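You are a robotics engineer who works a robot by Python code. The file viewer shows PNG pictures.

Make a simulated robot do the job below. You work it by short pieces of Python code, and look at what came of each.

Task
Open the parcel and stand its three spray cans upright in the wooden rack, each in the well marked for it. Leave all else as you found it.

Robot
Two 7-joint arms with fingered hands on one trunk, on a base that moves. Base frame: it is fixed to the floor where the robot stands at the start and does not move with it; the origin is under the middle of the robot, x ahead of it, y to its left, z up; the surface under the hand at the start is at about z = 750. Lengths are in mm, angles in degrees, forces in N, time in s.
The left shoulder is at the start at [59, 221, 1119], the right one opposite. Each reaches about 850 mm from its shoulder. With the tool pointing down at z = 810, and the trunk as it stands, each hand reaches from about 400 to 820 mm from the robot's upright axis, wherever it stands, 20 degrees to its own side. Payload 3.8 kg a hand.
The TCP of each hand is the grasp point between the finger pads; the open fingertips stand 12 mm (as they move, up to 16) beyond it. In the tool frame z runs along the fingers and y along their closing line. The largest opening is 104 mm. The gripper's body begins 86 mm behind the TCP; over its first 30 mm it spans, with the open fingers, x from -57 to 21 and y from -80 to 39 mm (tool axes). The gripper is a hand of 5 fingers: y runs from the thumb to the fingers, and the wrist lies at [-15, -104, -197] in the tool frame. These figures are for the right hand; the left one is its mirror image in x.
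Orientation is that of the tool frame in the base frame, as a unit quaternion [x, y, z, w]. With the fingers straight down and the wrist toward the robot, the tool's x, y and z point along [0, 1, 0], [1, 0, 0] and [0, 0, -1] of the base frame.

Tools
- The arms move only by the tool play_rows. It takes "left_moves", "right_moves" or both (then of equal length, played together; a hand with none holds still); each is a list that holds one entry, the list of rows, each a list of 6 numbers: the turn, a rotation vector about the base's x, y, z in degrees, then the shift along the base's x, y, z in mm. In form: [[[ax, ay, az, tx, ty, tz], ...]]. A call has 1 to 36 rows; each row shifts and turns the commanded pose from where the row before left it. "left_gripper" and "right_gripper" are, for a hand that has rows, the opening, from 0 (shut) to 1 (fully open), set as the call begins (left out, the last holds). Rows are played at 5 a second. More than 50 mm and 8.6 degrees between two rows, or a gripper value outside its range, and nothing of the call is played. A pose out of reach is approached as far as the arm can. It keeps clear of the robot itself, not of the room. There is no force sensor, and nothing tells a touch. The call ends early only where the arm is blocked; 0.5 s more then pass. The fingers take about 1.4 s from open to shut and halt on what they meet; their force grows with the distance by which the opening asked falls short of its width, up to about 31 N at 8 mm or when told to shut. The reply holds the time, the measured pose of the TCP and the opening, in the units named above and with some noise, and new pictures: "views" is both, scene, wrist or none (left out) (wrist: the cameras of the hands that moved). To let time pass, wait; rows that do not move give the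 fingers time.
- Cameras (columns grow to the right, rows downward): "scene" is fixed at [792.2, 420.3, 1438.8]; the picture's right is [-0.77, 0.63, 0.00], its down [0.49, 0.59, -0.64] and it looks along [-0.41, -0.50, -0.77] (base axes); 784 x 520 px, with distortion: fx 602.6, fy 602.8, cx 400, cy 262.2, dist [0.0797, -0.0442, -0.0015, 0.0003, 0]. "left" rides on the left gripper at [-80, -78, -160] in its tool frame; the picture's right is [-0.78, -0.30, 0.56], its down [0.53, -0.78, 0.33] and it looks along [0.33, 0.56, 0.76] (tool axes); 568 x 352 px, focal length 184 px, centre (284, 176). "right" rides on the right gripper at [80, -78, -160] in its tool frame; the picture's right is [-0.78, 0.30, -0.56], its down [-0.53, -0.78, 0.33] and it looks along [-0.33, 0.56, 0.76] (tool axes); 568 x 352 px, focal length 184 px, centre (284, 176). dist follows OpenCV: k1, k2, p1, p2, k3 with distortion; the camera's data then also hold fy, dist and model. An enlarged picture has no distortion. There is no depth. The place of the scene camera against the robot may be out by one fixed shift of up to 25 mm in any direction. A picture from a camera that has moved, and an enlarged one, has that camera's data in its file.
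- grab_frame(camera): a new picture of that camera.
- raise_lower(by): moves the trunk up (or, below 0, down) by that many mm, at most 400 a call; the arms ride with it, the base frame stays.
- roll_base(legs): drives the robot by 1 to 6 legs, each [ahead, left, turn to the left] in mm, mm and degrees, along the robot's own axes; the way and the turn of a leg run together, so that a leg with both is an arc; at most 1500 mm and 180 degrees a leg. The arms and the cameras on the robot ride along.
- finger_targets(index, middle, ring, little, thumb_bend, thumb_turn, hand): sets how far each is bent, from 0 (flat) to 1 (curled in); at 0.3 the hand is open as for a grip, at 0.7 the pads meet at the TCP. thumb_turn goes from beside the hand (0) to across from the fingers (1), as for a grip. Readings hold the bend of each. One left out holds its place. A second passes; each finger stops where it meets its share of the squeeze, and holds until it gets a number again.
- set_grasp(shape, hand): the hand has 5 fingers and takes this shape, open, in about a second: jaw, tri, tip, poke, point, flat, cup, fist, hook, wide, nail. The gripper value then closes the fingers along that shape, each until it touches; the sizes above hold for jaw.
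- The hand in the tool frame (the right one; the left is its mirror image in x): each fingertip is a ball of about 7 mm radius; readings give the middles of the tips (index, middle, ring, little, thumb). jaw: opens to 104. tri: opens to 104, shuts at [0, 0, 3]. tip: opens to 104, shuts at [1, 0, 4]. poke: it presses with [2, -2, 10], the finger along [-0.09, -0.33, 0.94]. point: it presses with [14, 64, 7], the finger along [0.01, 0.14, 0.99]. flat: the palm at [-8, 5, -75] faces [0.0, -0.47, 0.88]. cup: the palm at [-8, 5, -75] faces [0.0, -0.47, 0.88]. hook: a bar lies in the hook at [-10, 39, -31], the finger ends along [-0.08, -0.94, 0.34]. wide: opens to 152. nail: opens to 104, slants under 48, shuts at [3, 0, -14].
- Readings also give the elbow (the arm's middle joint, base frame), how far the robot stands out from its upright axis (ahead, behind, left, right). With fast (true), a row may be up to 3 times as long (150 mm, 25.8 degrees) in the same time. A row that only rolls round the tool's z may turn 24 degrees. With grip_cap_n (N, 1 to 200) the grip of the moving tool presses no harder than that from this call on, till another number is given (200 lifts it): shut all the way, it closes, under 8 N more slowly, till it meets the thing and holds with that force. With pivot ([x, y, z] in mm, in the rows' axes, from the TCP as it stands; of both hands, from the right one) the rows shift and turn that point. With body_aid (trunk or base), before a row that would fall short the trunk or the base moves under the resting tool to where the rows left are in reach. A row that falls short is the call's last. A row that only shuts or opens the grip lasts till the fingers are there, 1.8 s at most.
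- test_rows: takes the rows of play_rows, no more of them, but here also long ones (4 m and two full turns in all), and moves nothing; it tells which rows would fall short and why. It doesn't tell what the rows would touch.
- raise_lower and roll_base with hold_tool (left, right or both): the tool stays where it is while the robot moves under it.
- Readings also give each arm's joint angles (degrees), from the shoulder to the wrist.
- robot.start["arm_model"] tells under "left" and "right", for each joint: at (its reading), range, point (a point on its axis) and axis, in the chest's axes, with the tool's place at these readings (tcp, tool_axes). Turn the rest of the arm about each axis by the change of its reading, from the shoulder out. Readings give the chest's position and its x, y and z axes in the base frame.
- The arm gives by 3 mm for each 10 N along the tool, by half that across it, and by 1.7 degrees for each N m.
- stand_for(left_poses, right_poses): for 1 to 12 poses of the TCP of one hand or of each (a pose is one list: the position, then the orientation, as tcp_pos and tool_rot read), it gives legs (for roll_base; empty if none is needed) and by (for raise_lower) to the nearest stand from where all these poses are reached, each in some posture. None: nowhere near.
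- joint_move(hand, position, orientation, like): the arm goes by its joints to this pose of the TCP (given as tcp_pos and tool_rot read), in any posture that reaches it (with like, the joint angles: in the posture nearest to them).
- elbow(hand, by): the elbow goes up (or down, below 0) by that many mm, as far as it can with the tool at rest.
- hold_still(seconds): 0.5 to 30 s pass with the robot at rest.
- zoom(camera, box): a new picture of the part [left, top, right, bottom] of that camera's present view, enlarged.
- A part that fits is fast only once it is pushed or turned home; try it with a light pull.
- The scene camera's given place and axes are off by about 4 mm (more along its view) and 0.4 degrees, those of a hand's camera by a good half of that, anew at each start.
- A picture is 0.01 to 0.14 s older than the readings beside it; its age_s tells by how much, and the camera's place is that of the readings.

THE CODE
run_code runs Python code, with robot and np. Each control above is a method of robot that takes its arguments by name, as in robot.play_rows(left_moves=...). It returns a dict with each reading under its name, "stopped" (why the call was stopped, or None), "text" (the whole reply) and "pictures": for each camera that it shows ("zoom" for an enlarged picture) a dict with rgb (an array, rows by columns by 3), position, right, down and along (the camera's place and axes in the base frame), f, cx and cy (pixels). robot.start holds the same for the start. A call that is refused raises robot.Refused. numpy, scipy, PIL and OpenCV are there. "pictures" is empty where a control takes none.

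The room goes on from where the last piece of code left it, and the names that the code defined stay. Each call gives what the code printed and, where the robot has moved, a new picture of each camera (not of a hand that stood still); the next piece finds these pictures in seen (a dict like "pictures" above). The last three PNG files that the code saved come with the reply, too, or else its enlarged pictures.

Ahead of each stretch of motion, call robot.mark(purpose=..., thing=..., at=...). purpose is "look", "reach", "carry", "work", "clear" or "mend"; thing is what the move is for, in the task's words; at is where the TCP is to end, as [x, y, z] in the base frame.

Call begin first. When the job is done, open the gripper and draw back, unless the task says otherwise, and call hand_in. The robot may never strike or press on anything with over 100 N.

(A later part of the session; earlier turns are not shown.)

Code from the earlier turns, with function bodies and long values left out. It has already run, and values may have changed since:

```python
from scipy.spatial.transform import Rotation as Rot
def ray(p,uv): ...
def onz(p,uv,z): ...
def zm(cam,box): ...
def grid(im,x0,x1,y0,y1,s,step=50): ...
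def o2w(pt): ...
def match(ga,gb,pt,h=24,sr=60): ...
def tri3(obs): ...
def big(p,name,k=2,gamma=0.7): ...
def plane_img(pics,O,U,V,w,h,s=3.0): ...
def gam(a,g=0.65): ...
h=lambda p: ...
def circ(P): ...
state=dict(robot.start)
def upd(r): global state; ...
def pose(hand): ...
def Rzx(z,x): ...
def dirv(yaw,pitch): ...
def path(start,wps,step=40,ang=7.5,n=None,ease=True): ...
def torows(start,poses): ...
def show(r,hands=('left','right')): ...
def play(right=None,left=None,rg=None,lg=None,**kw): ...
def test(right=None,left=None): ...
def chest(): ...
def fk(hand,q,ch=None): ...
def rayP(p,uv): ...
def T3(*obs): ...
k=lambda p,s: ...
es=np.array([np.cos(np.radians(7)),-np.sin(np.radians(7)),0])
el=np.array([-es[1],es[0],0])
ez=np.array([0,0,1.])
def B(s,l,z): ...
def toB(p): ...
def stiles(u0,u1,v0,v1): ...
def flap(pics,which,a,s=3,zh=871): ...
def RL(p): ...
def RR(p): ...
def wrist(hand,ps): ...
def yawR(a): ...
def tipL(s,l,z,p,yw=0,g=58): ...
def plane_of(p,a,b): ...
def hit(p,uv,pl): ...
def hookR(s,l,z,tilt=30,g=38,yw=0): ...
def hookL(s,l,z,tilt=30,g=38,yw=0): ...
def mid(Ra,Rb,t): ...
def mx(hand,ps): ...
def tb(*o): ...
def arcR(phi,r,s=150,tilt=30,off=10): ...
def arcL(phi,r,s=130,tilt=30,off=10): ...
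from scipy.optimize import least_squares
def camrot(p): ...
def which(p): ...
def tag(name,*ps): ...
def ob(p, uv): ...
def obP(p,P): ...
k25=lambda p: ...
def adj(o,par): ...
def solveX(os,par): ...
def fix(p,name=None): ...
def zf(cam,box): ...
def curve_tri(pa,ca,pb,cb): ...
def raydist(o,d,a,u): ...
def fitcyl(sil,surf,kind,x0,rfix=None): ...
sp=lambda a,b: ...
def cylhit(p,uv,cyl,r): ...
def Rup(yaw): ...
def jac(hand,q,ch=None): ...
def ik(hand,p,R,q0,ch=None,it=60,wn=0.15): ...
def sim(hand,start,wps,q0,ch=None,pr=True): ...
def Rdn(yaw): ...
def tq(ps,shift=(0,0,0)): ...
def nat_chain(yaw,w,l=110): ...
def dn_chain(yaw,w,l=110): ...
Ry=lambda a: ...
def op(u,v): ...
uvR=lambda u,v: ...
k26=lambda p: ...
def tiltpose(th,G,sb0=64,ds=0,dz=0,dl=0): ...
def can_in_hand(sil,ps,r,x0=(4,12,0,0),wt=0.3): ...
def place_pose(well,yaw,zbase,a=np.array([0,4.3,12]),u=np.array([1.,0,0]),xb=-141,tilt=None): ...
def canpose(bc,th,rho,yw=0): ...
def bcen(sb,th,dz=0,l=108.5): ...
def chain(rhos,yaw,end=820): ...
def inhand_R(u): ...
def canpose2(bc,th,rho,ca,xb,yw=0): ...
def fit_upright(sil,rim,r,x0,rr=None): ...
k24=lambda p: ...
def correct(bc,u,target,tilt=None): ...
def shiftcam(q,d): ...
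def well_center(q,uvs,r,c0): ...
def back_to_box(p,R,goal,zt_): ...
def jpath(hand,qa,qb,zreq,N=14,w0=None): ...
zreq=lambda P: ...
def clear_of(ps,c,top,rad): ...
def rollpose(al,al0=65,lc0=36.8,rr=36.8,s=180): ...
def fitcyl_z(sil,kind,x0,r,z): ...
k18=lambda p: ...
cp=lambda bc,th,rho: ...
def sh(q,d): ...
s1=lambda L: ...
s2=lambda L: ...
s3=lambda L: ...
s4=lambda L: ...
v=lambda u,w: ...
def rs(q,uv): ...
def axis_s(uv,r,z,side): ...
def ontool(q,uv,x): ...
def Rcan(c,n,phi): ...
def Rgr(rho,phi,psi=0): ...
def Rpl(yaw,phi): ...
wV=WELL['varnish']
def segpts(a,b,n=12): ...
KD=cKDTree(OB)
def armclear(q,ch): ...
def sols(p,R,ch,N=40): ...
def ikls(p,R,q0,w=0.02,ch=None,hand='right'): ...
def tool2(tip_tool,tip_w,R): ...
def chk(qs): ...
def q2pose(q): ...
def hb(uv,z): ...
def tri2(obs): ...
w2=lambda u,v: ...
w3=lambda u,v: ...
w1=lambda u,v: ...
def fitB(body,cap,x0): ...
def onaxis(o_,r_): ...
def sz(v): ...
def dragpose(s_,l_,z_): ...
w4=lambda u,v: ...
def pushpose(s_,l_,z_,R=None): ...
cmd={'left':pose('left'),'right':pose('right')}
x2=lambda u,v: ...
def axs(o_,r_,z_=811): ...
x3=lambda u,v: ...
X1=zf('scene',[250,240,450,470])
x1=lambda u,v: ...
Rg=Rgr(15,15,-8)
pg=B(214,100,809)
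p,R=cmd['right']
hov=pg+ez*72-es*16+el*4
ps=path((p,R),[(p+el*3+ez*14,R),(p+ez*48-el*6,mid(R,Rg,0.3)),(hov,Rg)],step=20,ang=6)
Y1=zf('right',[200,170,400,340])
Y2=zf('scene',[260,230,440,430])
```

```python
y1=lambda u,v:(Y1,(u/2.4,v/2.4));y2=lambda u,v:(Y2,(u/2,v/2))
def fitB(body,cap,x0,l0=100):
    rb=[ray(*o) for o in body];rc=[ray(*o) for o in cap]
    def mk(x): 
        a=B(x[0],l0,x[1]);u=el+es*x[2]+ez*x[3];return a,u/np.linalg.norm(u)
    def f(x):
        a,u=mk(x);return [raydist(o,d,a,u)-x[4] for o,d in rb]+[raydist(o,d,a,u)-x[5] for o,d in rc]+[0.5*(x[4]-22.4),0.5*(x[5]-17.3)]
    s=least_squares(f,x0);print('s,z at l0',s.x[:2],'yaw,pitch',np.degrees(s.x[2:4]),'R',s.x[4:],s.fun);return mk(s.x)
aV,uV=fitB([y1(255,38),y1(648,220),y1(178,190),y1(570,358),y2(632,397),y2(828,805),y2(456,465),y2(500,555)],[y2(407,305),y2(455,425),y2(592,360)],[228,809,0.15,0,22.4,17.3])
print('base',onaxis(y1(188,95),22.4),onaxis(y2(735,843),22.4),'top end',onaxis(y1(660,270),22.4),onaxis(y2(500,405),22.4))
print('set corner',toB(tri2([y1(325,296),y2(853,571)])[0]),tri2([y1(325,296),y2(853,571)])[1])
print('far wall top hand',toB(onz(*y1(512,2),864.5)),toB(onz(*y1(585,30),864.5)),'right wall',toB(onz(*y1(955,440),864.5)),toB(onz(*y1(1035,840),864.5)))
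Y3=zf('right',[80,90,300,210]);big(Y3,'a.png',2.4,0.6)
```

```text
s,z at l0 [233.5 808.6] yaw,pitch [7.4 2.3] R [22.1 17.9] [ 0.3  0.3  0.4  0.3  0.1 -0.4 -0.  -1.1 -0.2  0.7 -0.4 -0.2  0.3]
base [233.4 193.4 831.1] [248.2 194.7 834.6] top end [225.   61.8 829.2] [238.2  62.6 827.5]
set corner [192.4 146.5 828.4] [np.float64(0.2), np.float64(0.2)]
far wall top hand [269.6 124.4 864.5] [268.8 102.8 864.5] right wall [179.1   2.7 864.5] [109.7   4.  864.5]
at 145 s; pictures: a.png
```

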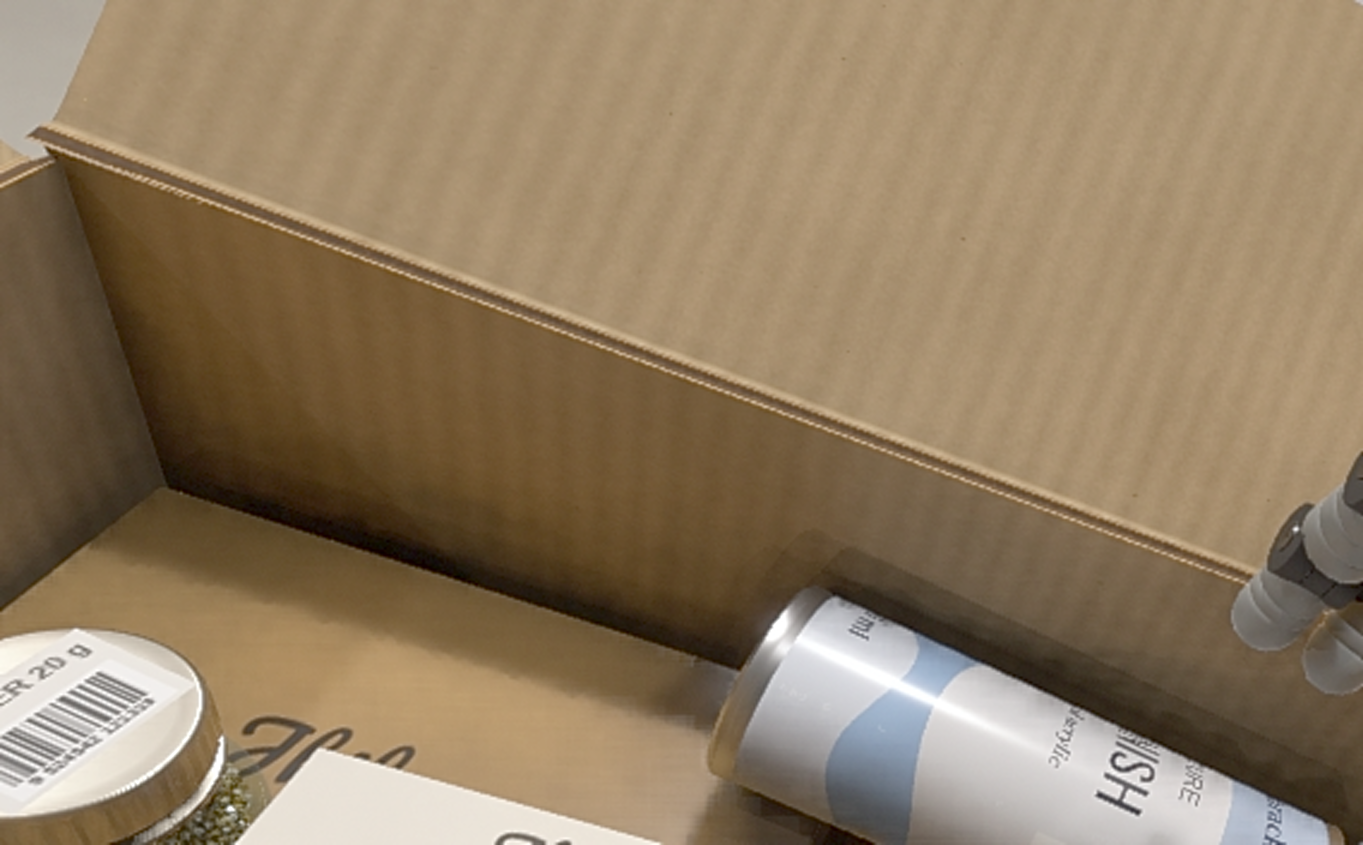

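```python
Y4=zf('right',[265,130,345,200]);big(Y4,'a.png',2.4,0.5)
p,R=pose('right')
for nm,uv,x in [('idx PIP',(541,236),14),('idx DIP',(545,338),13),('idx tip',(553,372),6),('mid PIP',(452,200),-3),('mid DIP',(490,306),-4),('thumb IP',(930,226),9),('thumb tip',(877,292),0)]:
    print(nm,ontool(Y2,(uv[0]/2,uv[1]/2),x))
```

```text
idx PIP [ 14.   46.6 -34.7]
idx DIP [13.  44.4 -9. ]
idx tip [ 6.  39.6  4.9]
mid PIP [ -3.   59.5 -35.5]
mid DIP [-4.  50.3 -7.5]
thumb IP [  9.  -44.9 -18. ]
thumb tip [  0.  -38.5   3.4]
at 145 s; pictures: a.png
```

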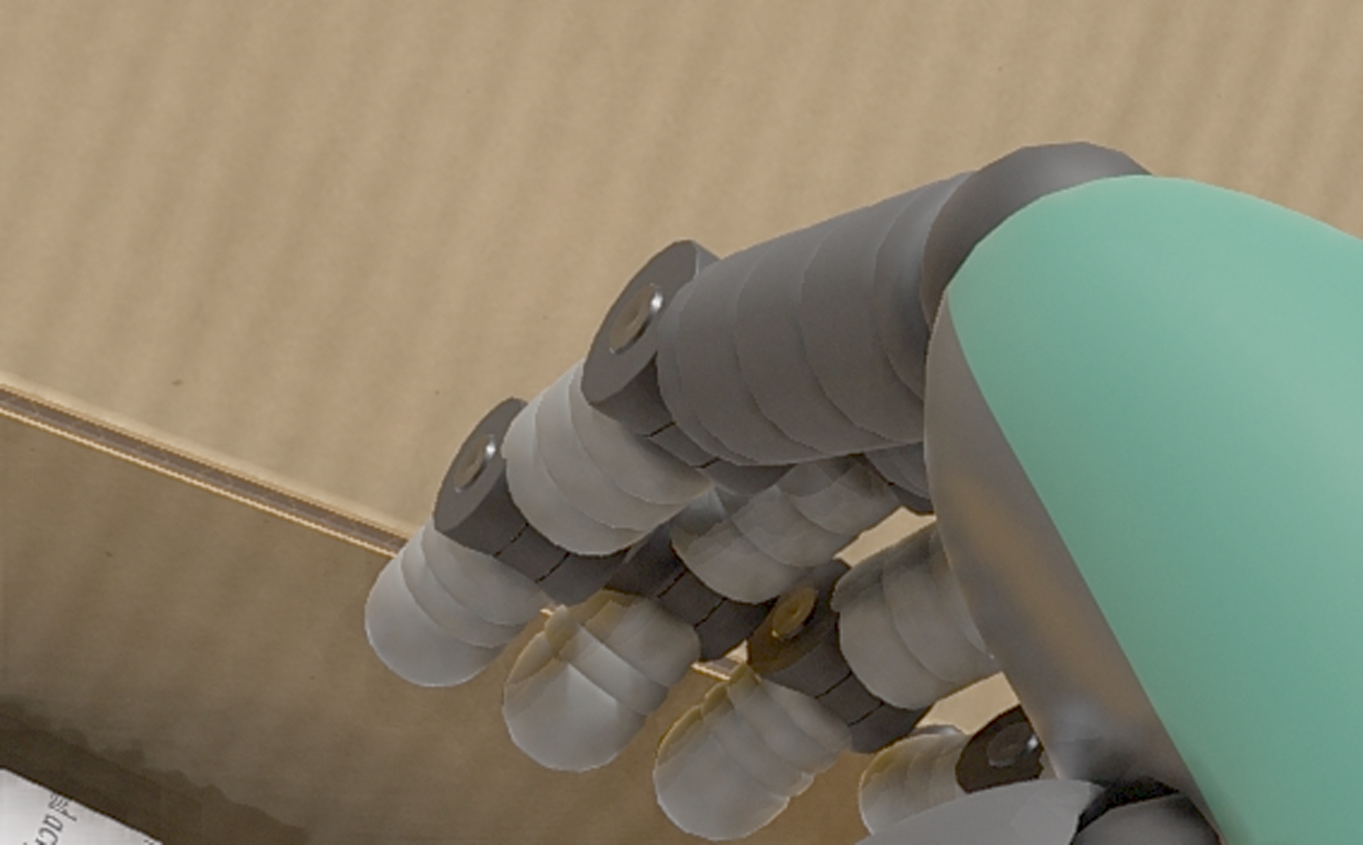

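```python
cV=-uV
sV=np.cross(uV,ez);sV/=np.linalg.norm(sV);nV=np.cross(sV,uV)
print(sV@es,nV)
def RV(rho,phi=10): return Rcan(cV,nV*np.cos(np.radians(rho))-sV*np.sin(np.radians(rho)),phi)
tM=np.array([-11.2,33.3,3.8])
def bytip(dx,dz,rho):
    R_=RV(rho);tip=aV-uV*10.5+sV*dx+nV*dz;return (tip-R_.apply(tM),R_)
R2=RV(16);A2=aV-sV*13
fin=(A2-R2.apply([0,3.8,0.5]),R2)
w_=[bytip(17,42,25),bytip(21.5,26,26),bytip(23,19,26)]
ps=path(cmd['right'],w_,step=14,ang=5)
ps+=[bytip(21.5,15,24),bytip(19,11,20.5),bytip(17,8,17.5),fin]
TIPS=np.array([[5.7,33,4],[-11.2,33.3,3.8],[-27,33,0],[-42.5,33,-12],[0.4,-34.8,3],[-11,45,-8.5],[-11,55,-36]])
for p_,R_ in ps: print(toB(p_).round(1),'mid',toB(p_+R_.apply(TIPS[1])).round(1),'thumb',toB(p_+R_.apply(TIPS[4])).round(1),'back',round(toB(p_+R_.apply(TIPS[5]))[0]+7.5,1),round(toB(p_+R_.apply(TIPS[6]))[0]+9,1))
print([(toB(fin[0]+R2.apply(t)).round(1), round(R2.apply([0,0,1])@((fin[0]+R2.apply(t)-A2)-uV*((fin[0]+R2.apply(t)-A2)@uV)),1)) for t in TIPS[:5]])
print(tq(ps))
qn=np.array(state['right_joint angles'])
for p_,R_ in (w_[2],fin):
    q,e=ikls(p_,R_,qn);print(q.round(),e,armclear(q,None))
```

```text
0.9918632435445816 [-0. -0.  1.]
[202.2 103.  874.6] mid [234.2  88.5 877.9] thumb [170.1 108.7 861.9] back 249.0 251.4
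[209.  101.6 862.6] mid [240.7  87.  867.9] thumb [177.7 107.3 848.2] back 254.7 255.6
[214.7 100.8 850.2] mid [245.9  86.  857.4] thumb [184.2 106.3 834. ] back 259.1 258.5
[219.3 100.6 837.4] mid [250.2  85.8 846.1] thumb [189.5 106.  820. ] back 262.7 261.0
[222.8 100.6 824.1] mid [253.6  85.9 833.2] thumb [193.3 106.1 806.3] back 266.0 263.8
[224.1 100.7 818.1] mid [254.9  85.9 827.2] thumb [194.6 106.1 800.3] back 267.3 265.1
[222.4 101.  815.2] mid [253.5  86.3 823.2] thumb [192.2 106.5 798.5] back 266.3 265.2
[219.4 101.5 813.2] mid [251.   86.7 819.2] thumb [188.3 107.  798.4] back 264.8 265.5
[217.2 101.8 812. ] mid [249.   87.1 816.2] thumb [185.3 107.4 798.8] back 263.7 265.8
[216.9 102.1 808. ] mid [248.9  87.4 811.3] thumb [184.7 107.6 795.7] back 263.9 266.7
[(array([249.9, 103.9, 814.5]), np.float64(2.4)), (array([248.9,  87.4, 811.3]), np.float64(5.1)), (array([246.2,  71.3, 811.6]), np.float64(4.1)), (array([241.5,  54.1, 819.6]), np.float64(-4.9)), (array([184.7, 107.6, 795.7]), np.float64(2.4))]
ok
[  56.   32. -102.   70.  -20.  -46.  131.] 0.010687757729816817 83.03884487561194
[  58.   33. -102.   70.   -4.  -40.  120.] 0.0053020306937538045 94.60573785029456
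at 145 s; pictures: scene
```

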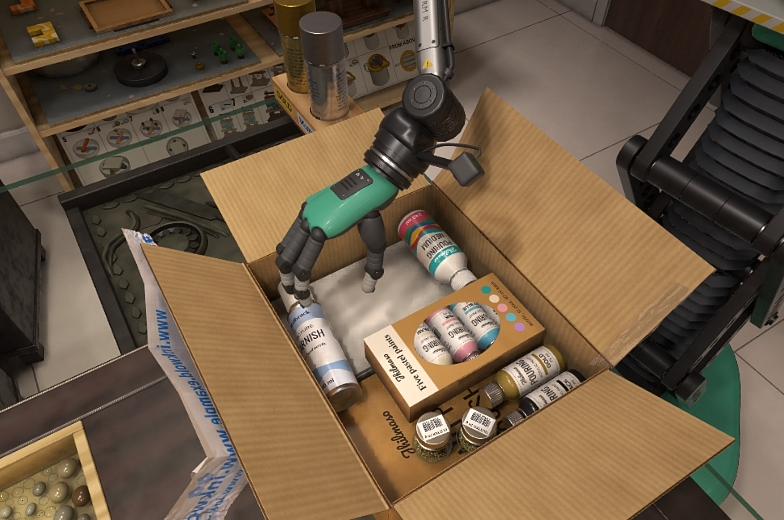

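```python
robot.mark(purpose='reach',thing='varnish spray can',at=list(fin[0]))
r=play(right=ps,rg=0.5)
print(state['right_fingertips'])
Y1=zf('right',[130,130,360,320]);big(Y1,'a.png',2.4,0.6)
Y2=zf('scene',[260,230,440,430]);big(Y2,'b.png',2,0.6)
```

```text
right err [ 2.1  0.9 -0.1] 0.46
t 147.0 stopped None
right [595.8, 41.8, 807.9] [0.771, 0.611, 0.171, 0.048] open 52.1 q [57.7, 32.6, -100.6, 69.8, -5.2, -39.8, 119.4] elbow [230.5, -144.6, 1156.0]
[[6.6, 34.8, 4.4], [-11.9, 33.7, 4.0], [-27.1, 34.3, 0.3], [-43.2, 35.6, -11.8], [-0.2, -34.1, 2.5]]
at 148 s; pictures: scene, right, a.png, b.png
```

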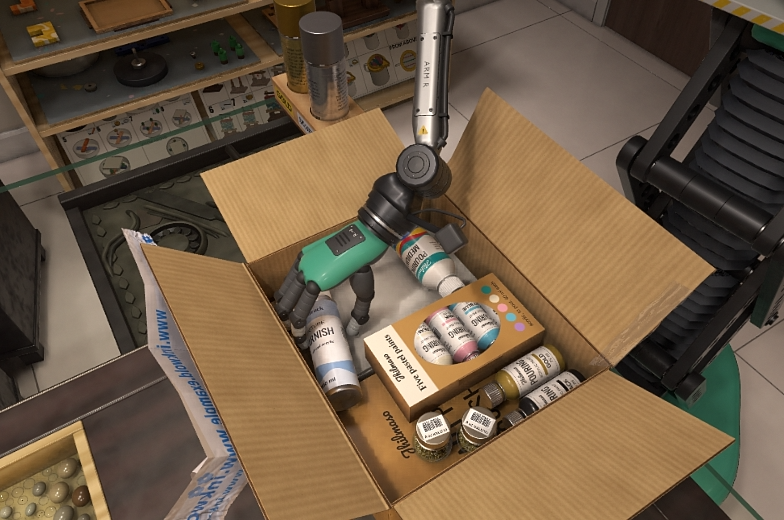

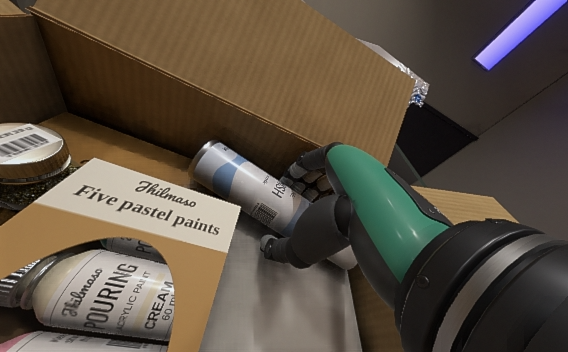

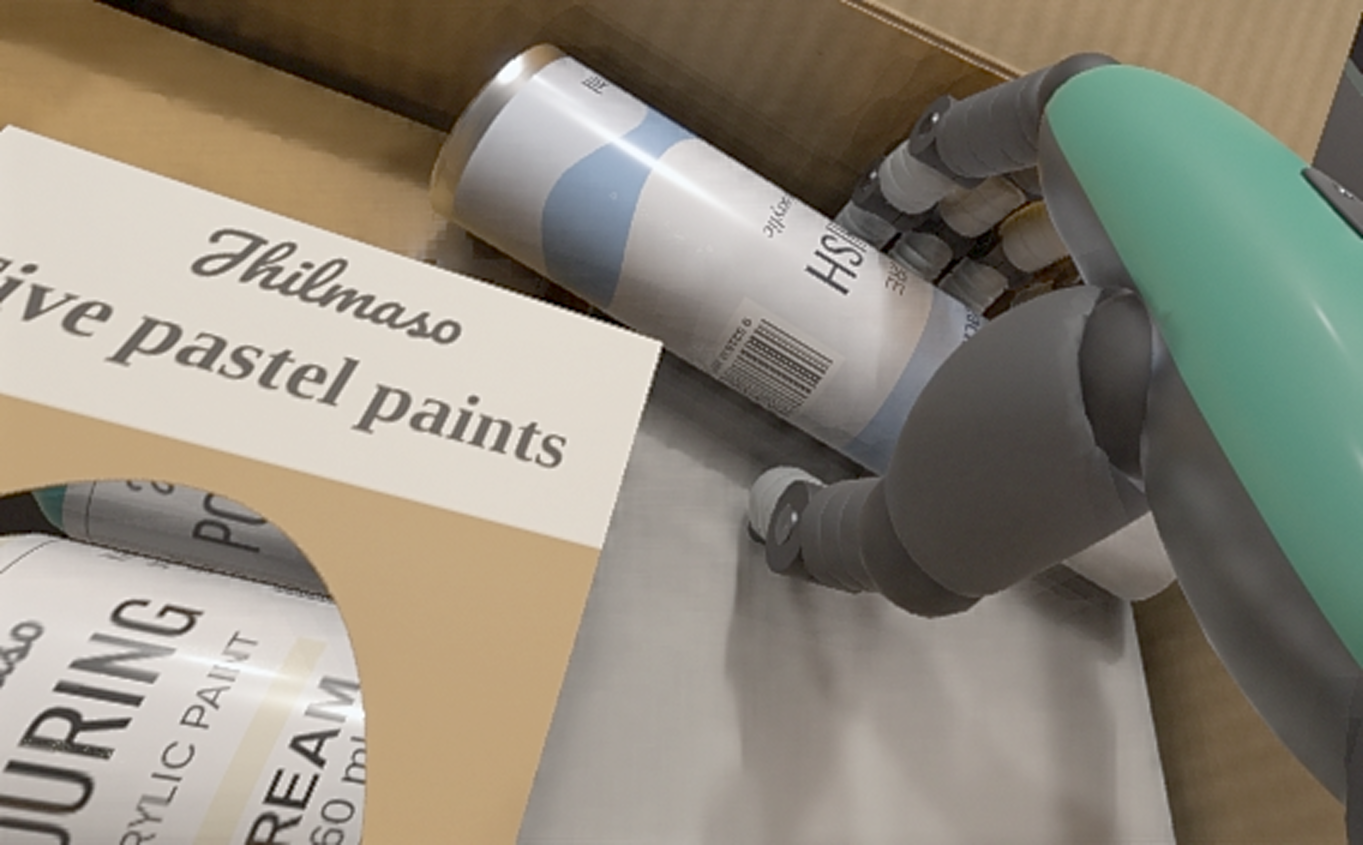

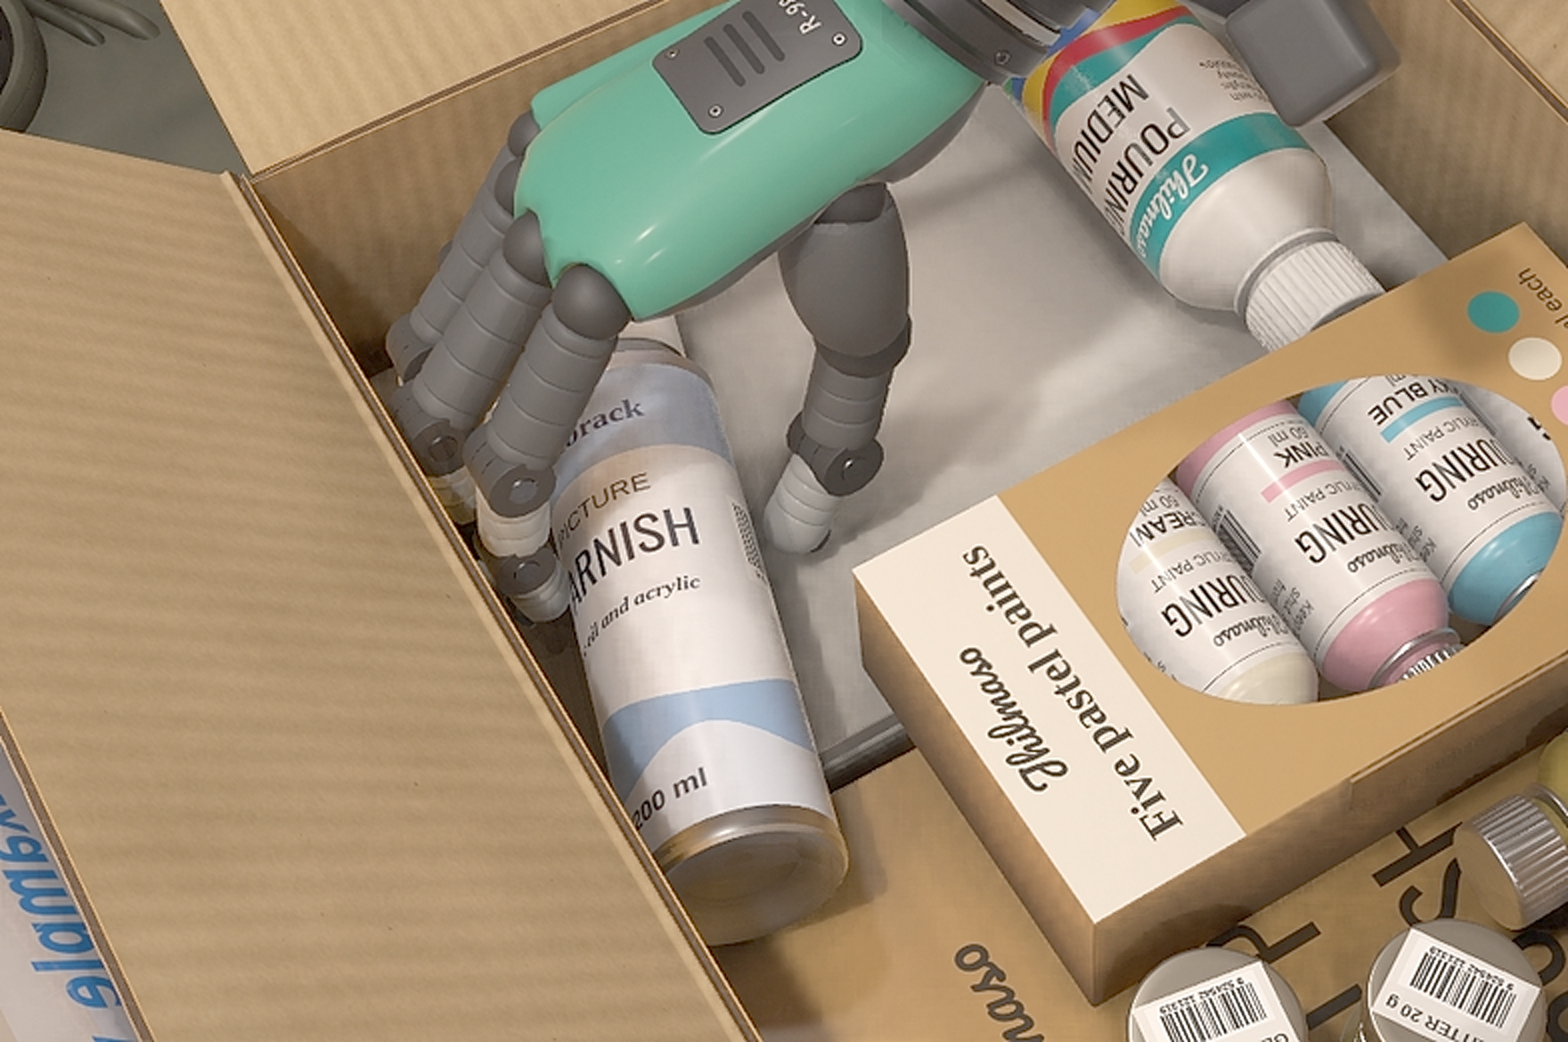

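```python
y1=lambda u,v:(Y1,(u/2.4,v/2.4));y2=lambda u,v:(Y2,(u/2,v/2))
aV,uV=fitB([y1(572,58),y1(830,218),y1(462,222),y1(880,474),y2(712,385),y2(838,825),y2(578,625),y2(625,808)],[y2(678,320),y1(1110,590)],[221,809,0.25,0,22.4,17.3])
p,R=pose('right');print('axis in tool',R.inv().apply(aV-p),R.inv().apply(uV))
print('base',onaxis(y1(470,105),22.4),onaxis(y2(735,843),22.4))
Y5=zf('scene',[370,180,560,330]);big(Y5,'a.png',2,0.6)
L2=zf('left',[235,90,330,180]);big(L2,'c.png',2.2,0.6)
```

```text
s,z at l0 [219.7 812.6] yaw,pitch [16.3  0.5] R [21.9 17.9] [ 0.1  0.1  0.1  0.2 -0.2 -0.3  0.3 -0.5  0.2 -0.1 -0.3  0.3]
axis in tool [-2.1  2.6 -4.7] [1.  0.1 0.2]
base [231.5 195.6 830.3] [248.4 195.3 835.8]
at 148 s; pictures: a.png, c.png
```

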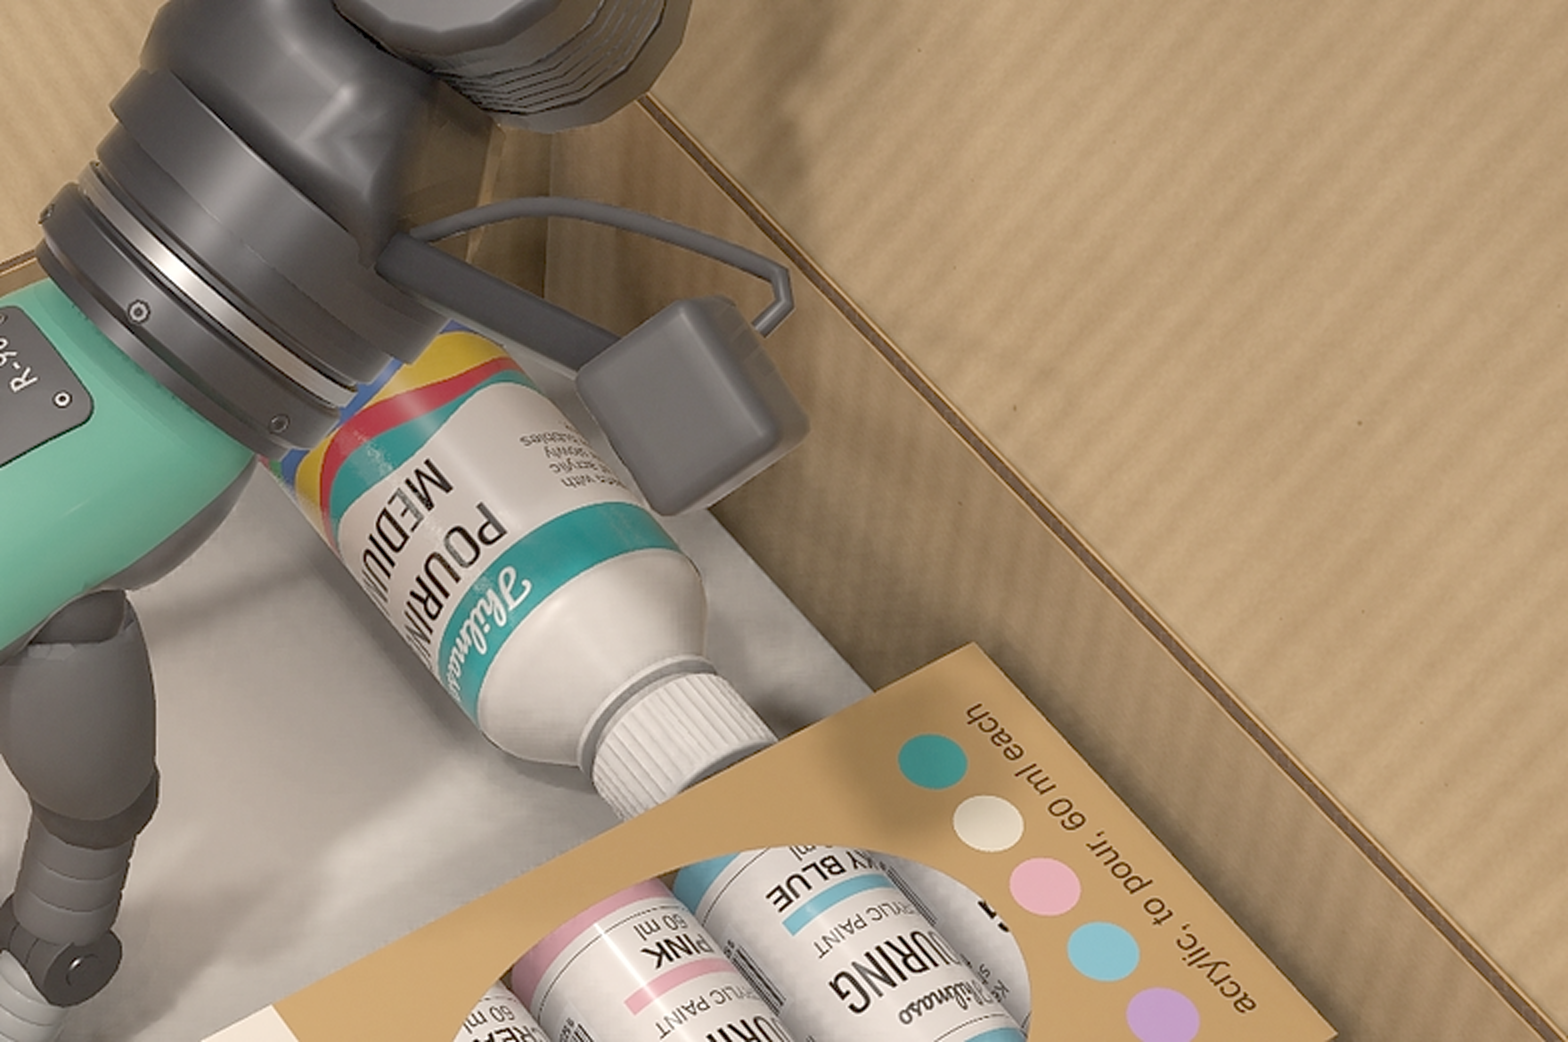

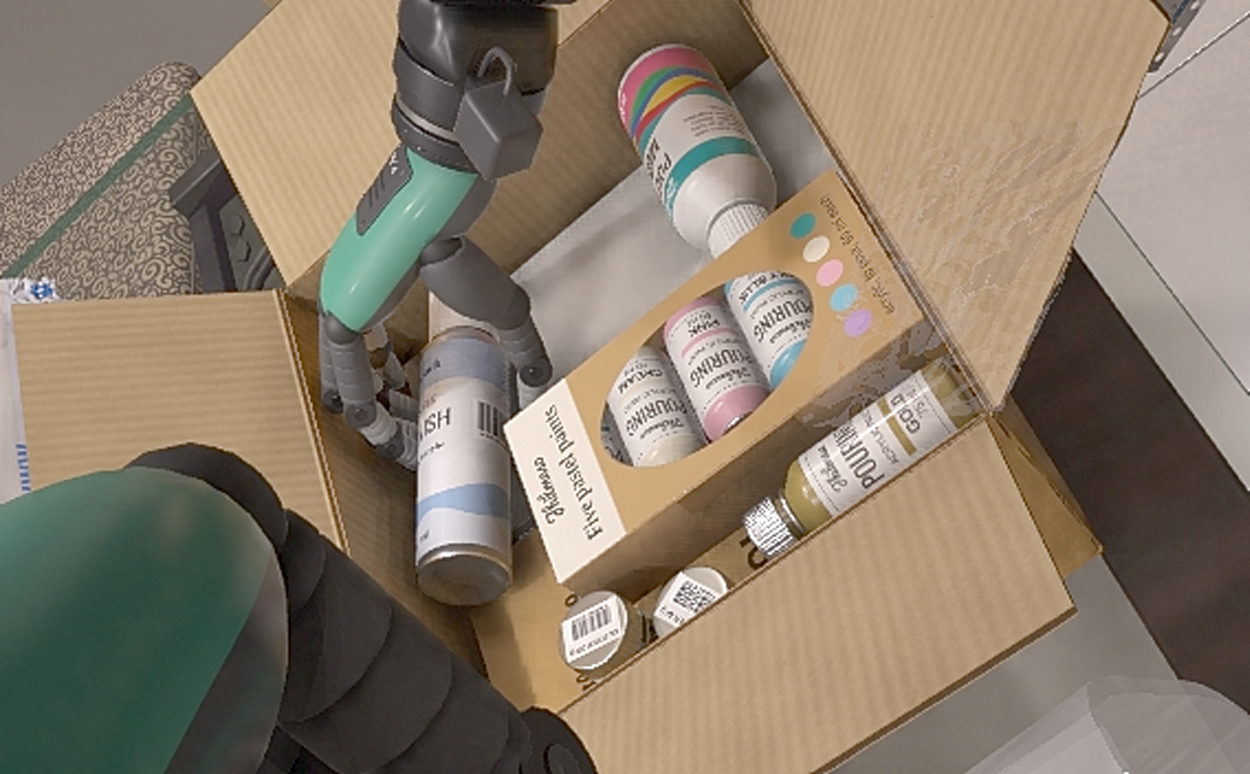

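```python
p,R=cmd['right']
R3=yawR(-5)*R;p3=p-R.apply([0,0,4.0])+R.apply([0,1.5,0])
robot.mark(purpose='reach',thing='varnish spray can',at=list(p3))
r=play(right=[(p3,R3)]*5,rg=0.0)
print(state['right_fingertips'],state['right_bend'])
Y1=zf('right',[130,130,380,320]);big(Y1,'a.png',2.4,0.6)
Y2=zf('scene',[260,230,440,430]);big(Y2,'b.png',2,0.6)
```

```text
right err [1.4 1.4 0.2] 0.59
t 150.5 stopped None
right [595.2, 41.4, 812.4] [0.795, 0.581, 0.166, 0.05] open 34.6 q [57.5, 32.0, -99.4, 70.7, -2.4, -44.6, 118.9] elbow [231.4, -141.6, 1155.9]
[[5.4, 27.4, 4.2], [-11.4, 26.7, 4.2], [-27.8, 24.9, 0.4], [-43.0, 23.8, -12.4], [-0.8, -25.8, 3.6]] [0.54, 0.55, 0.56, 0.59, 0.55, 1.0]
at 150 s; pictures: scene, right, a.png, b.png
```

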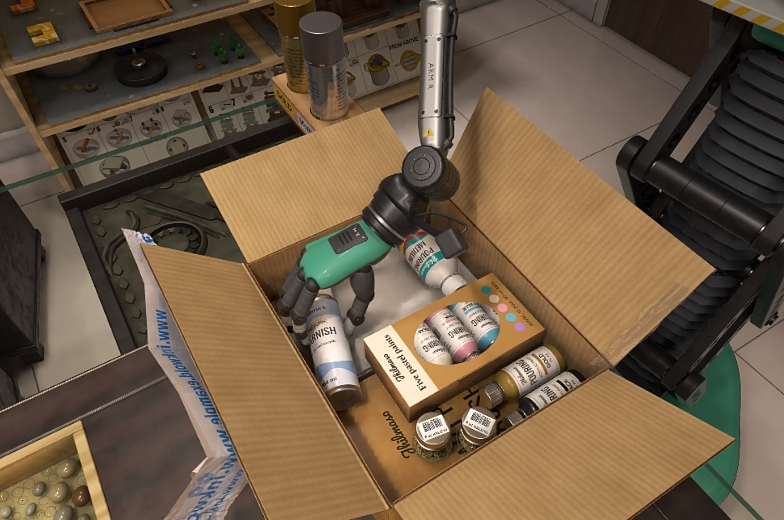

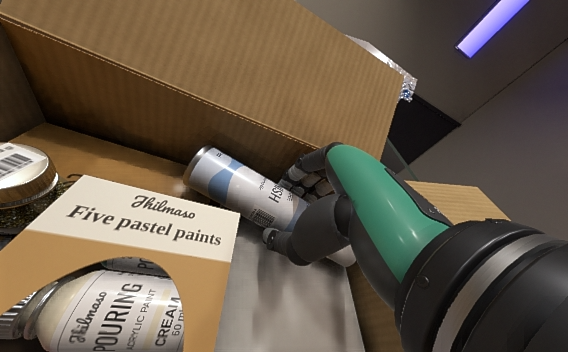

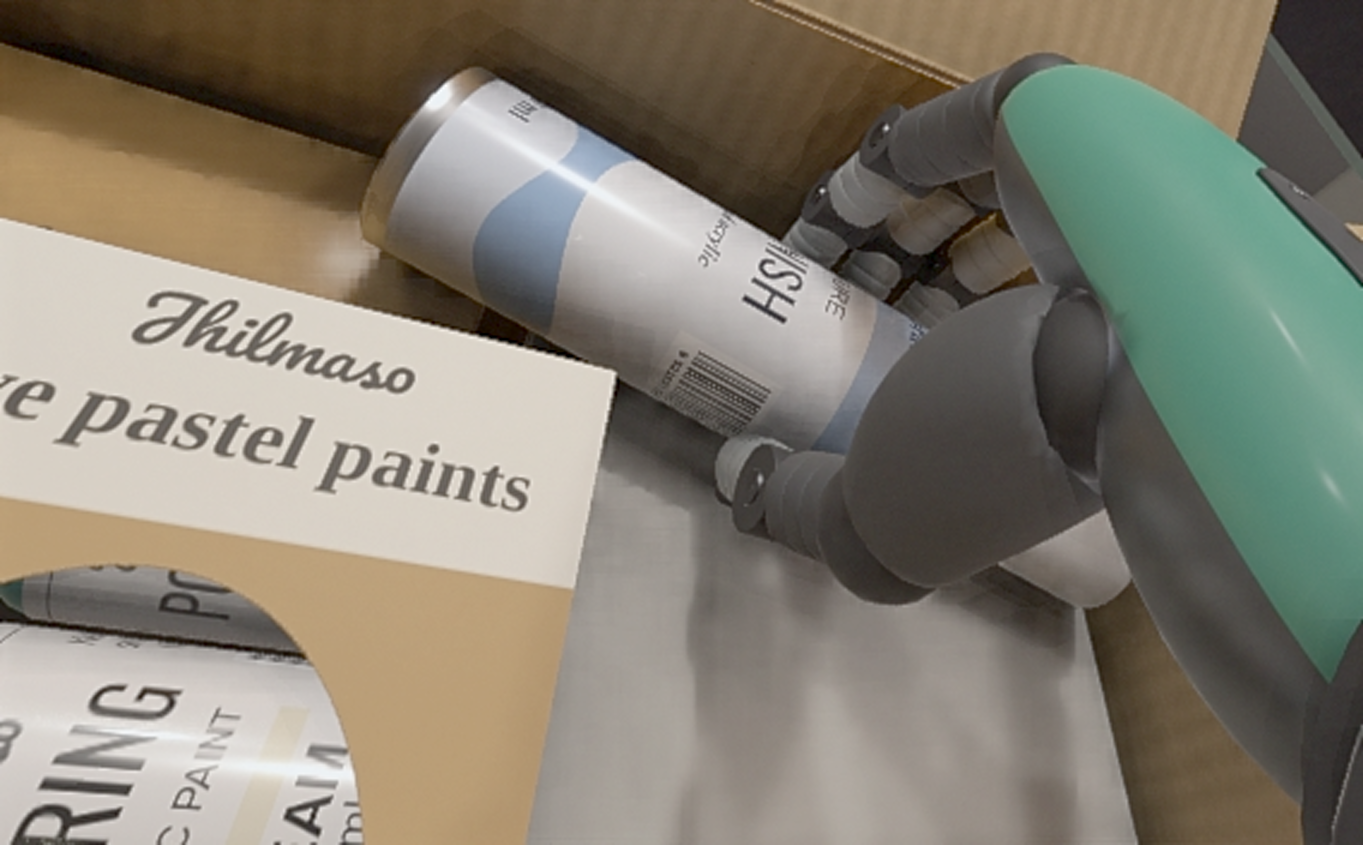

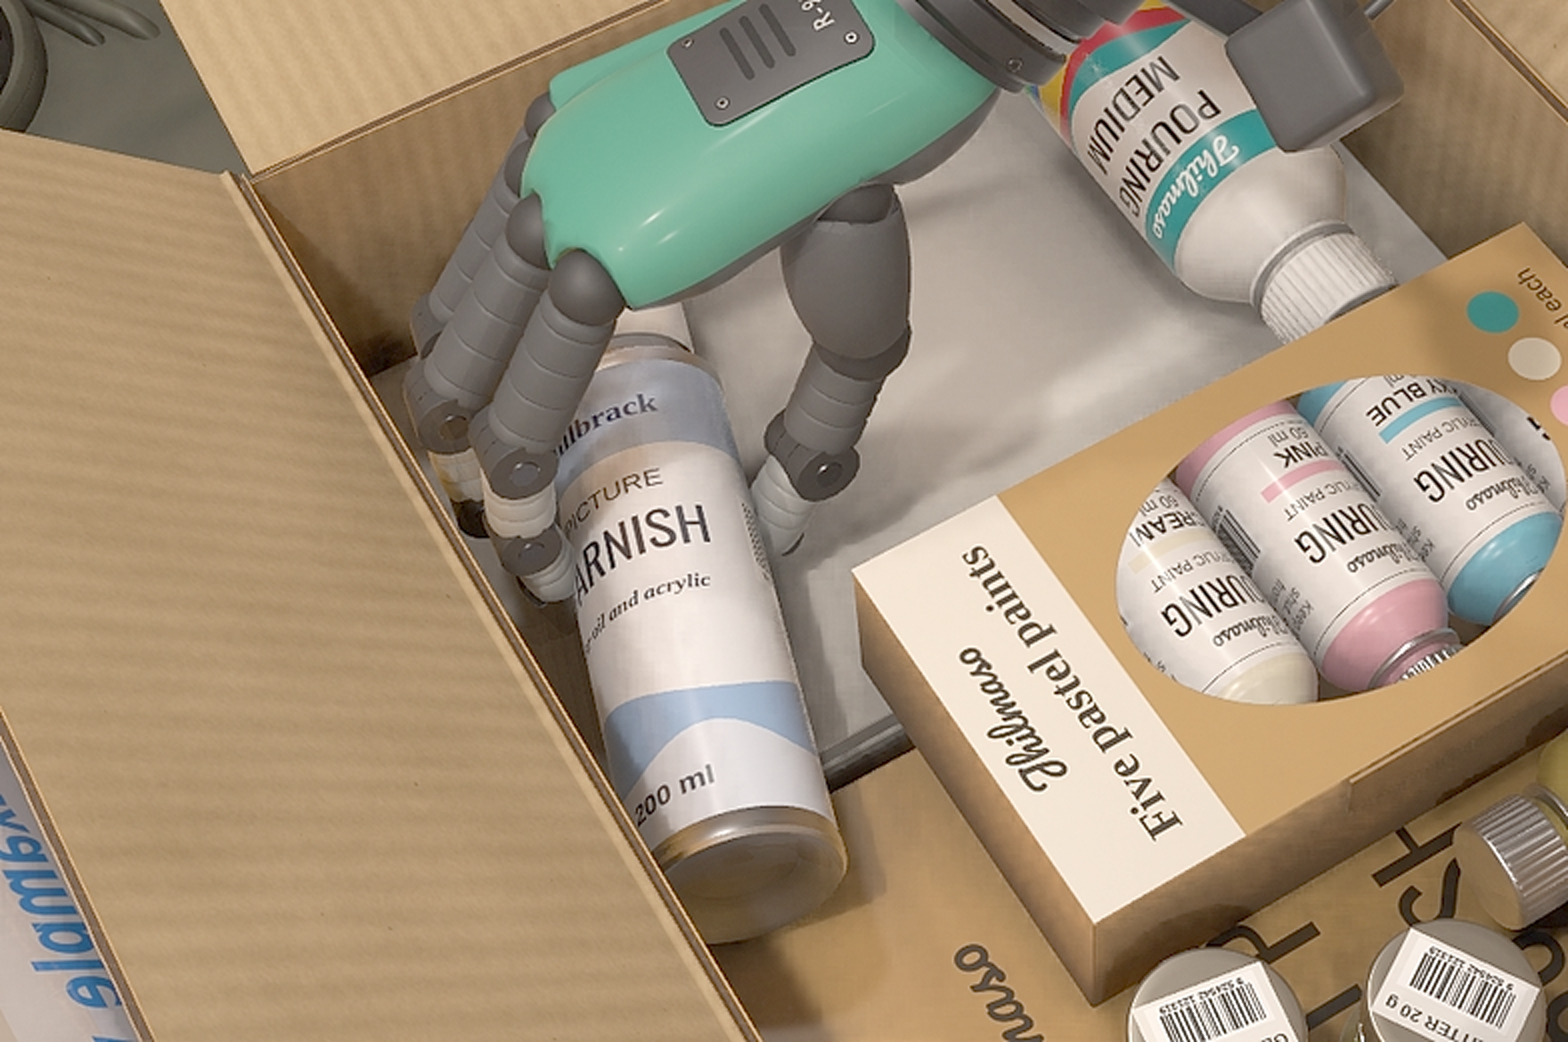

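```python
y1=lambda u,v:(Y1,(u/2.4,v/2.4));y2=lambda u,v:(Y2,(u/2,v/2))
aV,uV=fitB([y1(505,83),y1(780,243),y1(388,252),y1(715,432),y2(720,380),y2(838,825),y2(582,625),y2(625,808)],[y2(686,315),y1(1060,598)],[219,811,0.25,0,22.4,17.3])
p,R=pose('right');aT=R.inv().apply(aV-p);uT=R.inv().apply(uV);print('axis in tool',aT,uT.round(3).tolist())
for t in np.array(state['right_fingertips']):
    d=t-aT;d=d-uT*(d@uT);print(t,'radial',d.round(1),round(np.linalg.norm(d),1))
bs=[onaxis(y1(398,140),22.4),onaxis(y2(735,843),22.4)];print([ (B(*b)-aV)@uV for b in bs])
```

```text
s,z at l0 [218.1 809.9] yaw,pitch [17.4  1.8] R [22.2 17.9] [ 0.2  0.4  0.2  0.4 -0.3 -0.5  0.1 -0.6  0.1  0.  -0.1  0.3]
axis in tool [-3.2 -0.3  1.8] [0.975, 0.083, 0.206]
[ 5.4 27.4  4.2] radial [-2.3 26.7  0.1] 26.8
[-11.4  26.7   4.2] radial [-3.1 27.4  3.5] 27.8
[-27.8  24.9   0.4] radial [-3.  27.   3.1] 27.3
[-43.   23.8 -12.4] radial [-1.  27.4 -6. ] 28.0
[ -0.8 -25.8   3.6] radial [  1.8 -25.6   1.6] 25.7
[np.float64(96.5388087720576), np.float64(100.37527363800632)]
at 150 s; pictures: none, as the robot has not moved
```

```python
L3=zf('left',[240,30,320,110]);big(L3,'a.png',2.2,0.6)
S3=zf('scene',[290,70,450,200]);big(S3,'b.png',1.6,0.6)
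aT0=aT+uT*98.0   # base centre in the tool frame
def placepose(base,yaw,u=None,a0=None):
    u=uT if u is None else u;a0=aT0 if a0 is None else a0
    zt_=np.array([0,0,1.])-u*u[2];zt_/=np.linalg.norm(zt_)
    Mt=np.c_[u,zt_,np.cross(u,zt_)];d=dirv(yaw,0);Mw=np.c_[-ez,d,np.cross(-ez,d)]
    R_=Rot.from_matrix(Mw@Mt.T);return (np.array(base)-R_.apply(a0),R_)
p,R=cmd['right']
hv=placepose([wV[0],wV[1],822],-19);top=placepose([wV[0]+6,wV[1]+4,925],-19)
print(hv[0],top[0],np.degrees((hv[1]*R.inv()).magnitude()))
lift=[(p+ez*6-es*2,R),(p+ez*20-es*6,R),(p+ez*45-es*9,R),(p+ez*80-es*13,R)]
w_=[(p+np.array([-45,-35,165.]),mid(R,hv[1],0.15)),(np.array([450,-130,1035.]),mid(R,hv[1],0.55)),(np.array([372,-225,1040.]),mid(R,hv[1],0.9)),(top[0]+np.array([0,0,-15]),hv[1]),hv]
ps=path(lift[-1],w_,step=40,ang=8)
print(len(ps),tq(lift+ps),tq(lift+ps+[placepose([wV[0],wV[1],759],-19)]))
q=np.array(state['right_joint angles'])
CAN=np.array([aT0-uT*t for t in np.linspace(0,181,10)])
HP2=np.array([[-11,64,-36],[6,52,-35],[-27,60,-38],[-45,55,-42],[-58,25,-70],[24,25,-80],[0,-46,-18],[0,-58,-55],[100,-78,-160],[80,-100,-160],[80,-78,-135],[21,-80,-100],[-57,-80,-100],[-57,39,-100]],float)
for p_,R_ in ps:
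    q,e=ikls(p_,R_,q);print(p_.round(),q.round(),round(e,1),'can',round(KD.query(p_+R_.apply(CAN))[0].min()-22),'hand',round(KD.query(p_+R_.apply(HP2))[0].min()),'arm',round(armclear(q,None)))
```

```text
[ 336.6 -249.7  917.2] [ 342.6 -245.7 1020.2] 115.77049166842812
18 ok ok
[574.  34. 915.] [ 67.  45. -99.  95.   5. -56. 108.] 0.0 can 28 hand 87 arm 164
[561.  20. 954.] [  70.   50. -100.  104.    5.  -59.  102.] 0.0 can 68 hand 119 arm 177
[547.   3. 979.] [  73.   55. -101.  110.    4.  -60.   96.] 0.0 can 95 hand 125 arm 183
[532. -17. 994.] [  75.   61. -104.  116.   -0.  -60.   90.] 0.0 can 110 hand 129 arm 181
[ 515.  -40. 1008.] [  77.   67. -106.  121.   -5.  -58.   85.] 0.0 can 112 hand 134 arm 179
[ 497.  -65. 1019.] [  79.   74. -109.  125.  -10.  -55.   80.] 0.0 can 103 hand 119 arm 177
[ 479.  -90. 1027.] [  79.   81. -110.  129.  -16.  -50.   75.] 0.0 can 88 hand 106 arm 179
[ 462. -115. 1033.] [  78.   89. -111.  131.  -24.  -45.   71.] 0.0 can 78 hand 92 arm 182
[ 445. -136. 1036.] [  77.   95. -112.  132.  -33.  -39.   70.] 0.0 can 66 hand 82 arm 187
[ 430. -156. 1037.] [  76.  100. -114.  131.  -45.  -34.   72.] 0.0 can 53 hand 92 arm 196
[ 416. -176. 1038.] [  75.  105. -115.  130.  -59.  -29.   76.] 0.0 can 42 hand 118 arm 206
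[ 401. -195. 1039.] [  74.  109. -115.  129.  -77.  -27.   85.] 0.0 can 31 hand 113 arm 194
[ 385. -212. 1040.] [  69.  112. -113.  127.  -95.  -28.   95.] 0.0 can 28 hand 100 arm 186
[ 368. -229. 1039.] [  64.  114. -111.  124. -109.  -32.  102.] 0.0 can 40 hand 92 arm 182
[ 345. -244. 1013.] [  60.  112. -114.  118. -118.  -40.  101.] 0.0 can 37 hand 65 arm 167
[ 339. -248.  980.] [  60.  107. -119.  113. -117.  -45.   97.] 0.0 can 31 hand 36 arm 150
[ 337. -250.  939.] [  59.   99. -124.  106. -112.  -52.   93.] 0.0 can 30 hand 23 arm 137
[ 337. -250.  917.] [  58.   94. -126.  102. -109.  -55.   91.] 0.0 can 29 hand 20 arm 133
at 150 s; pictures: scene, a.png, b.png
```

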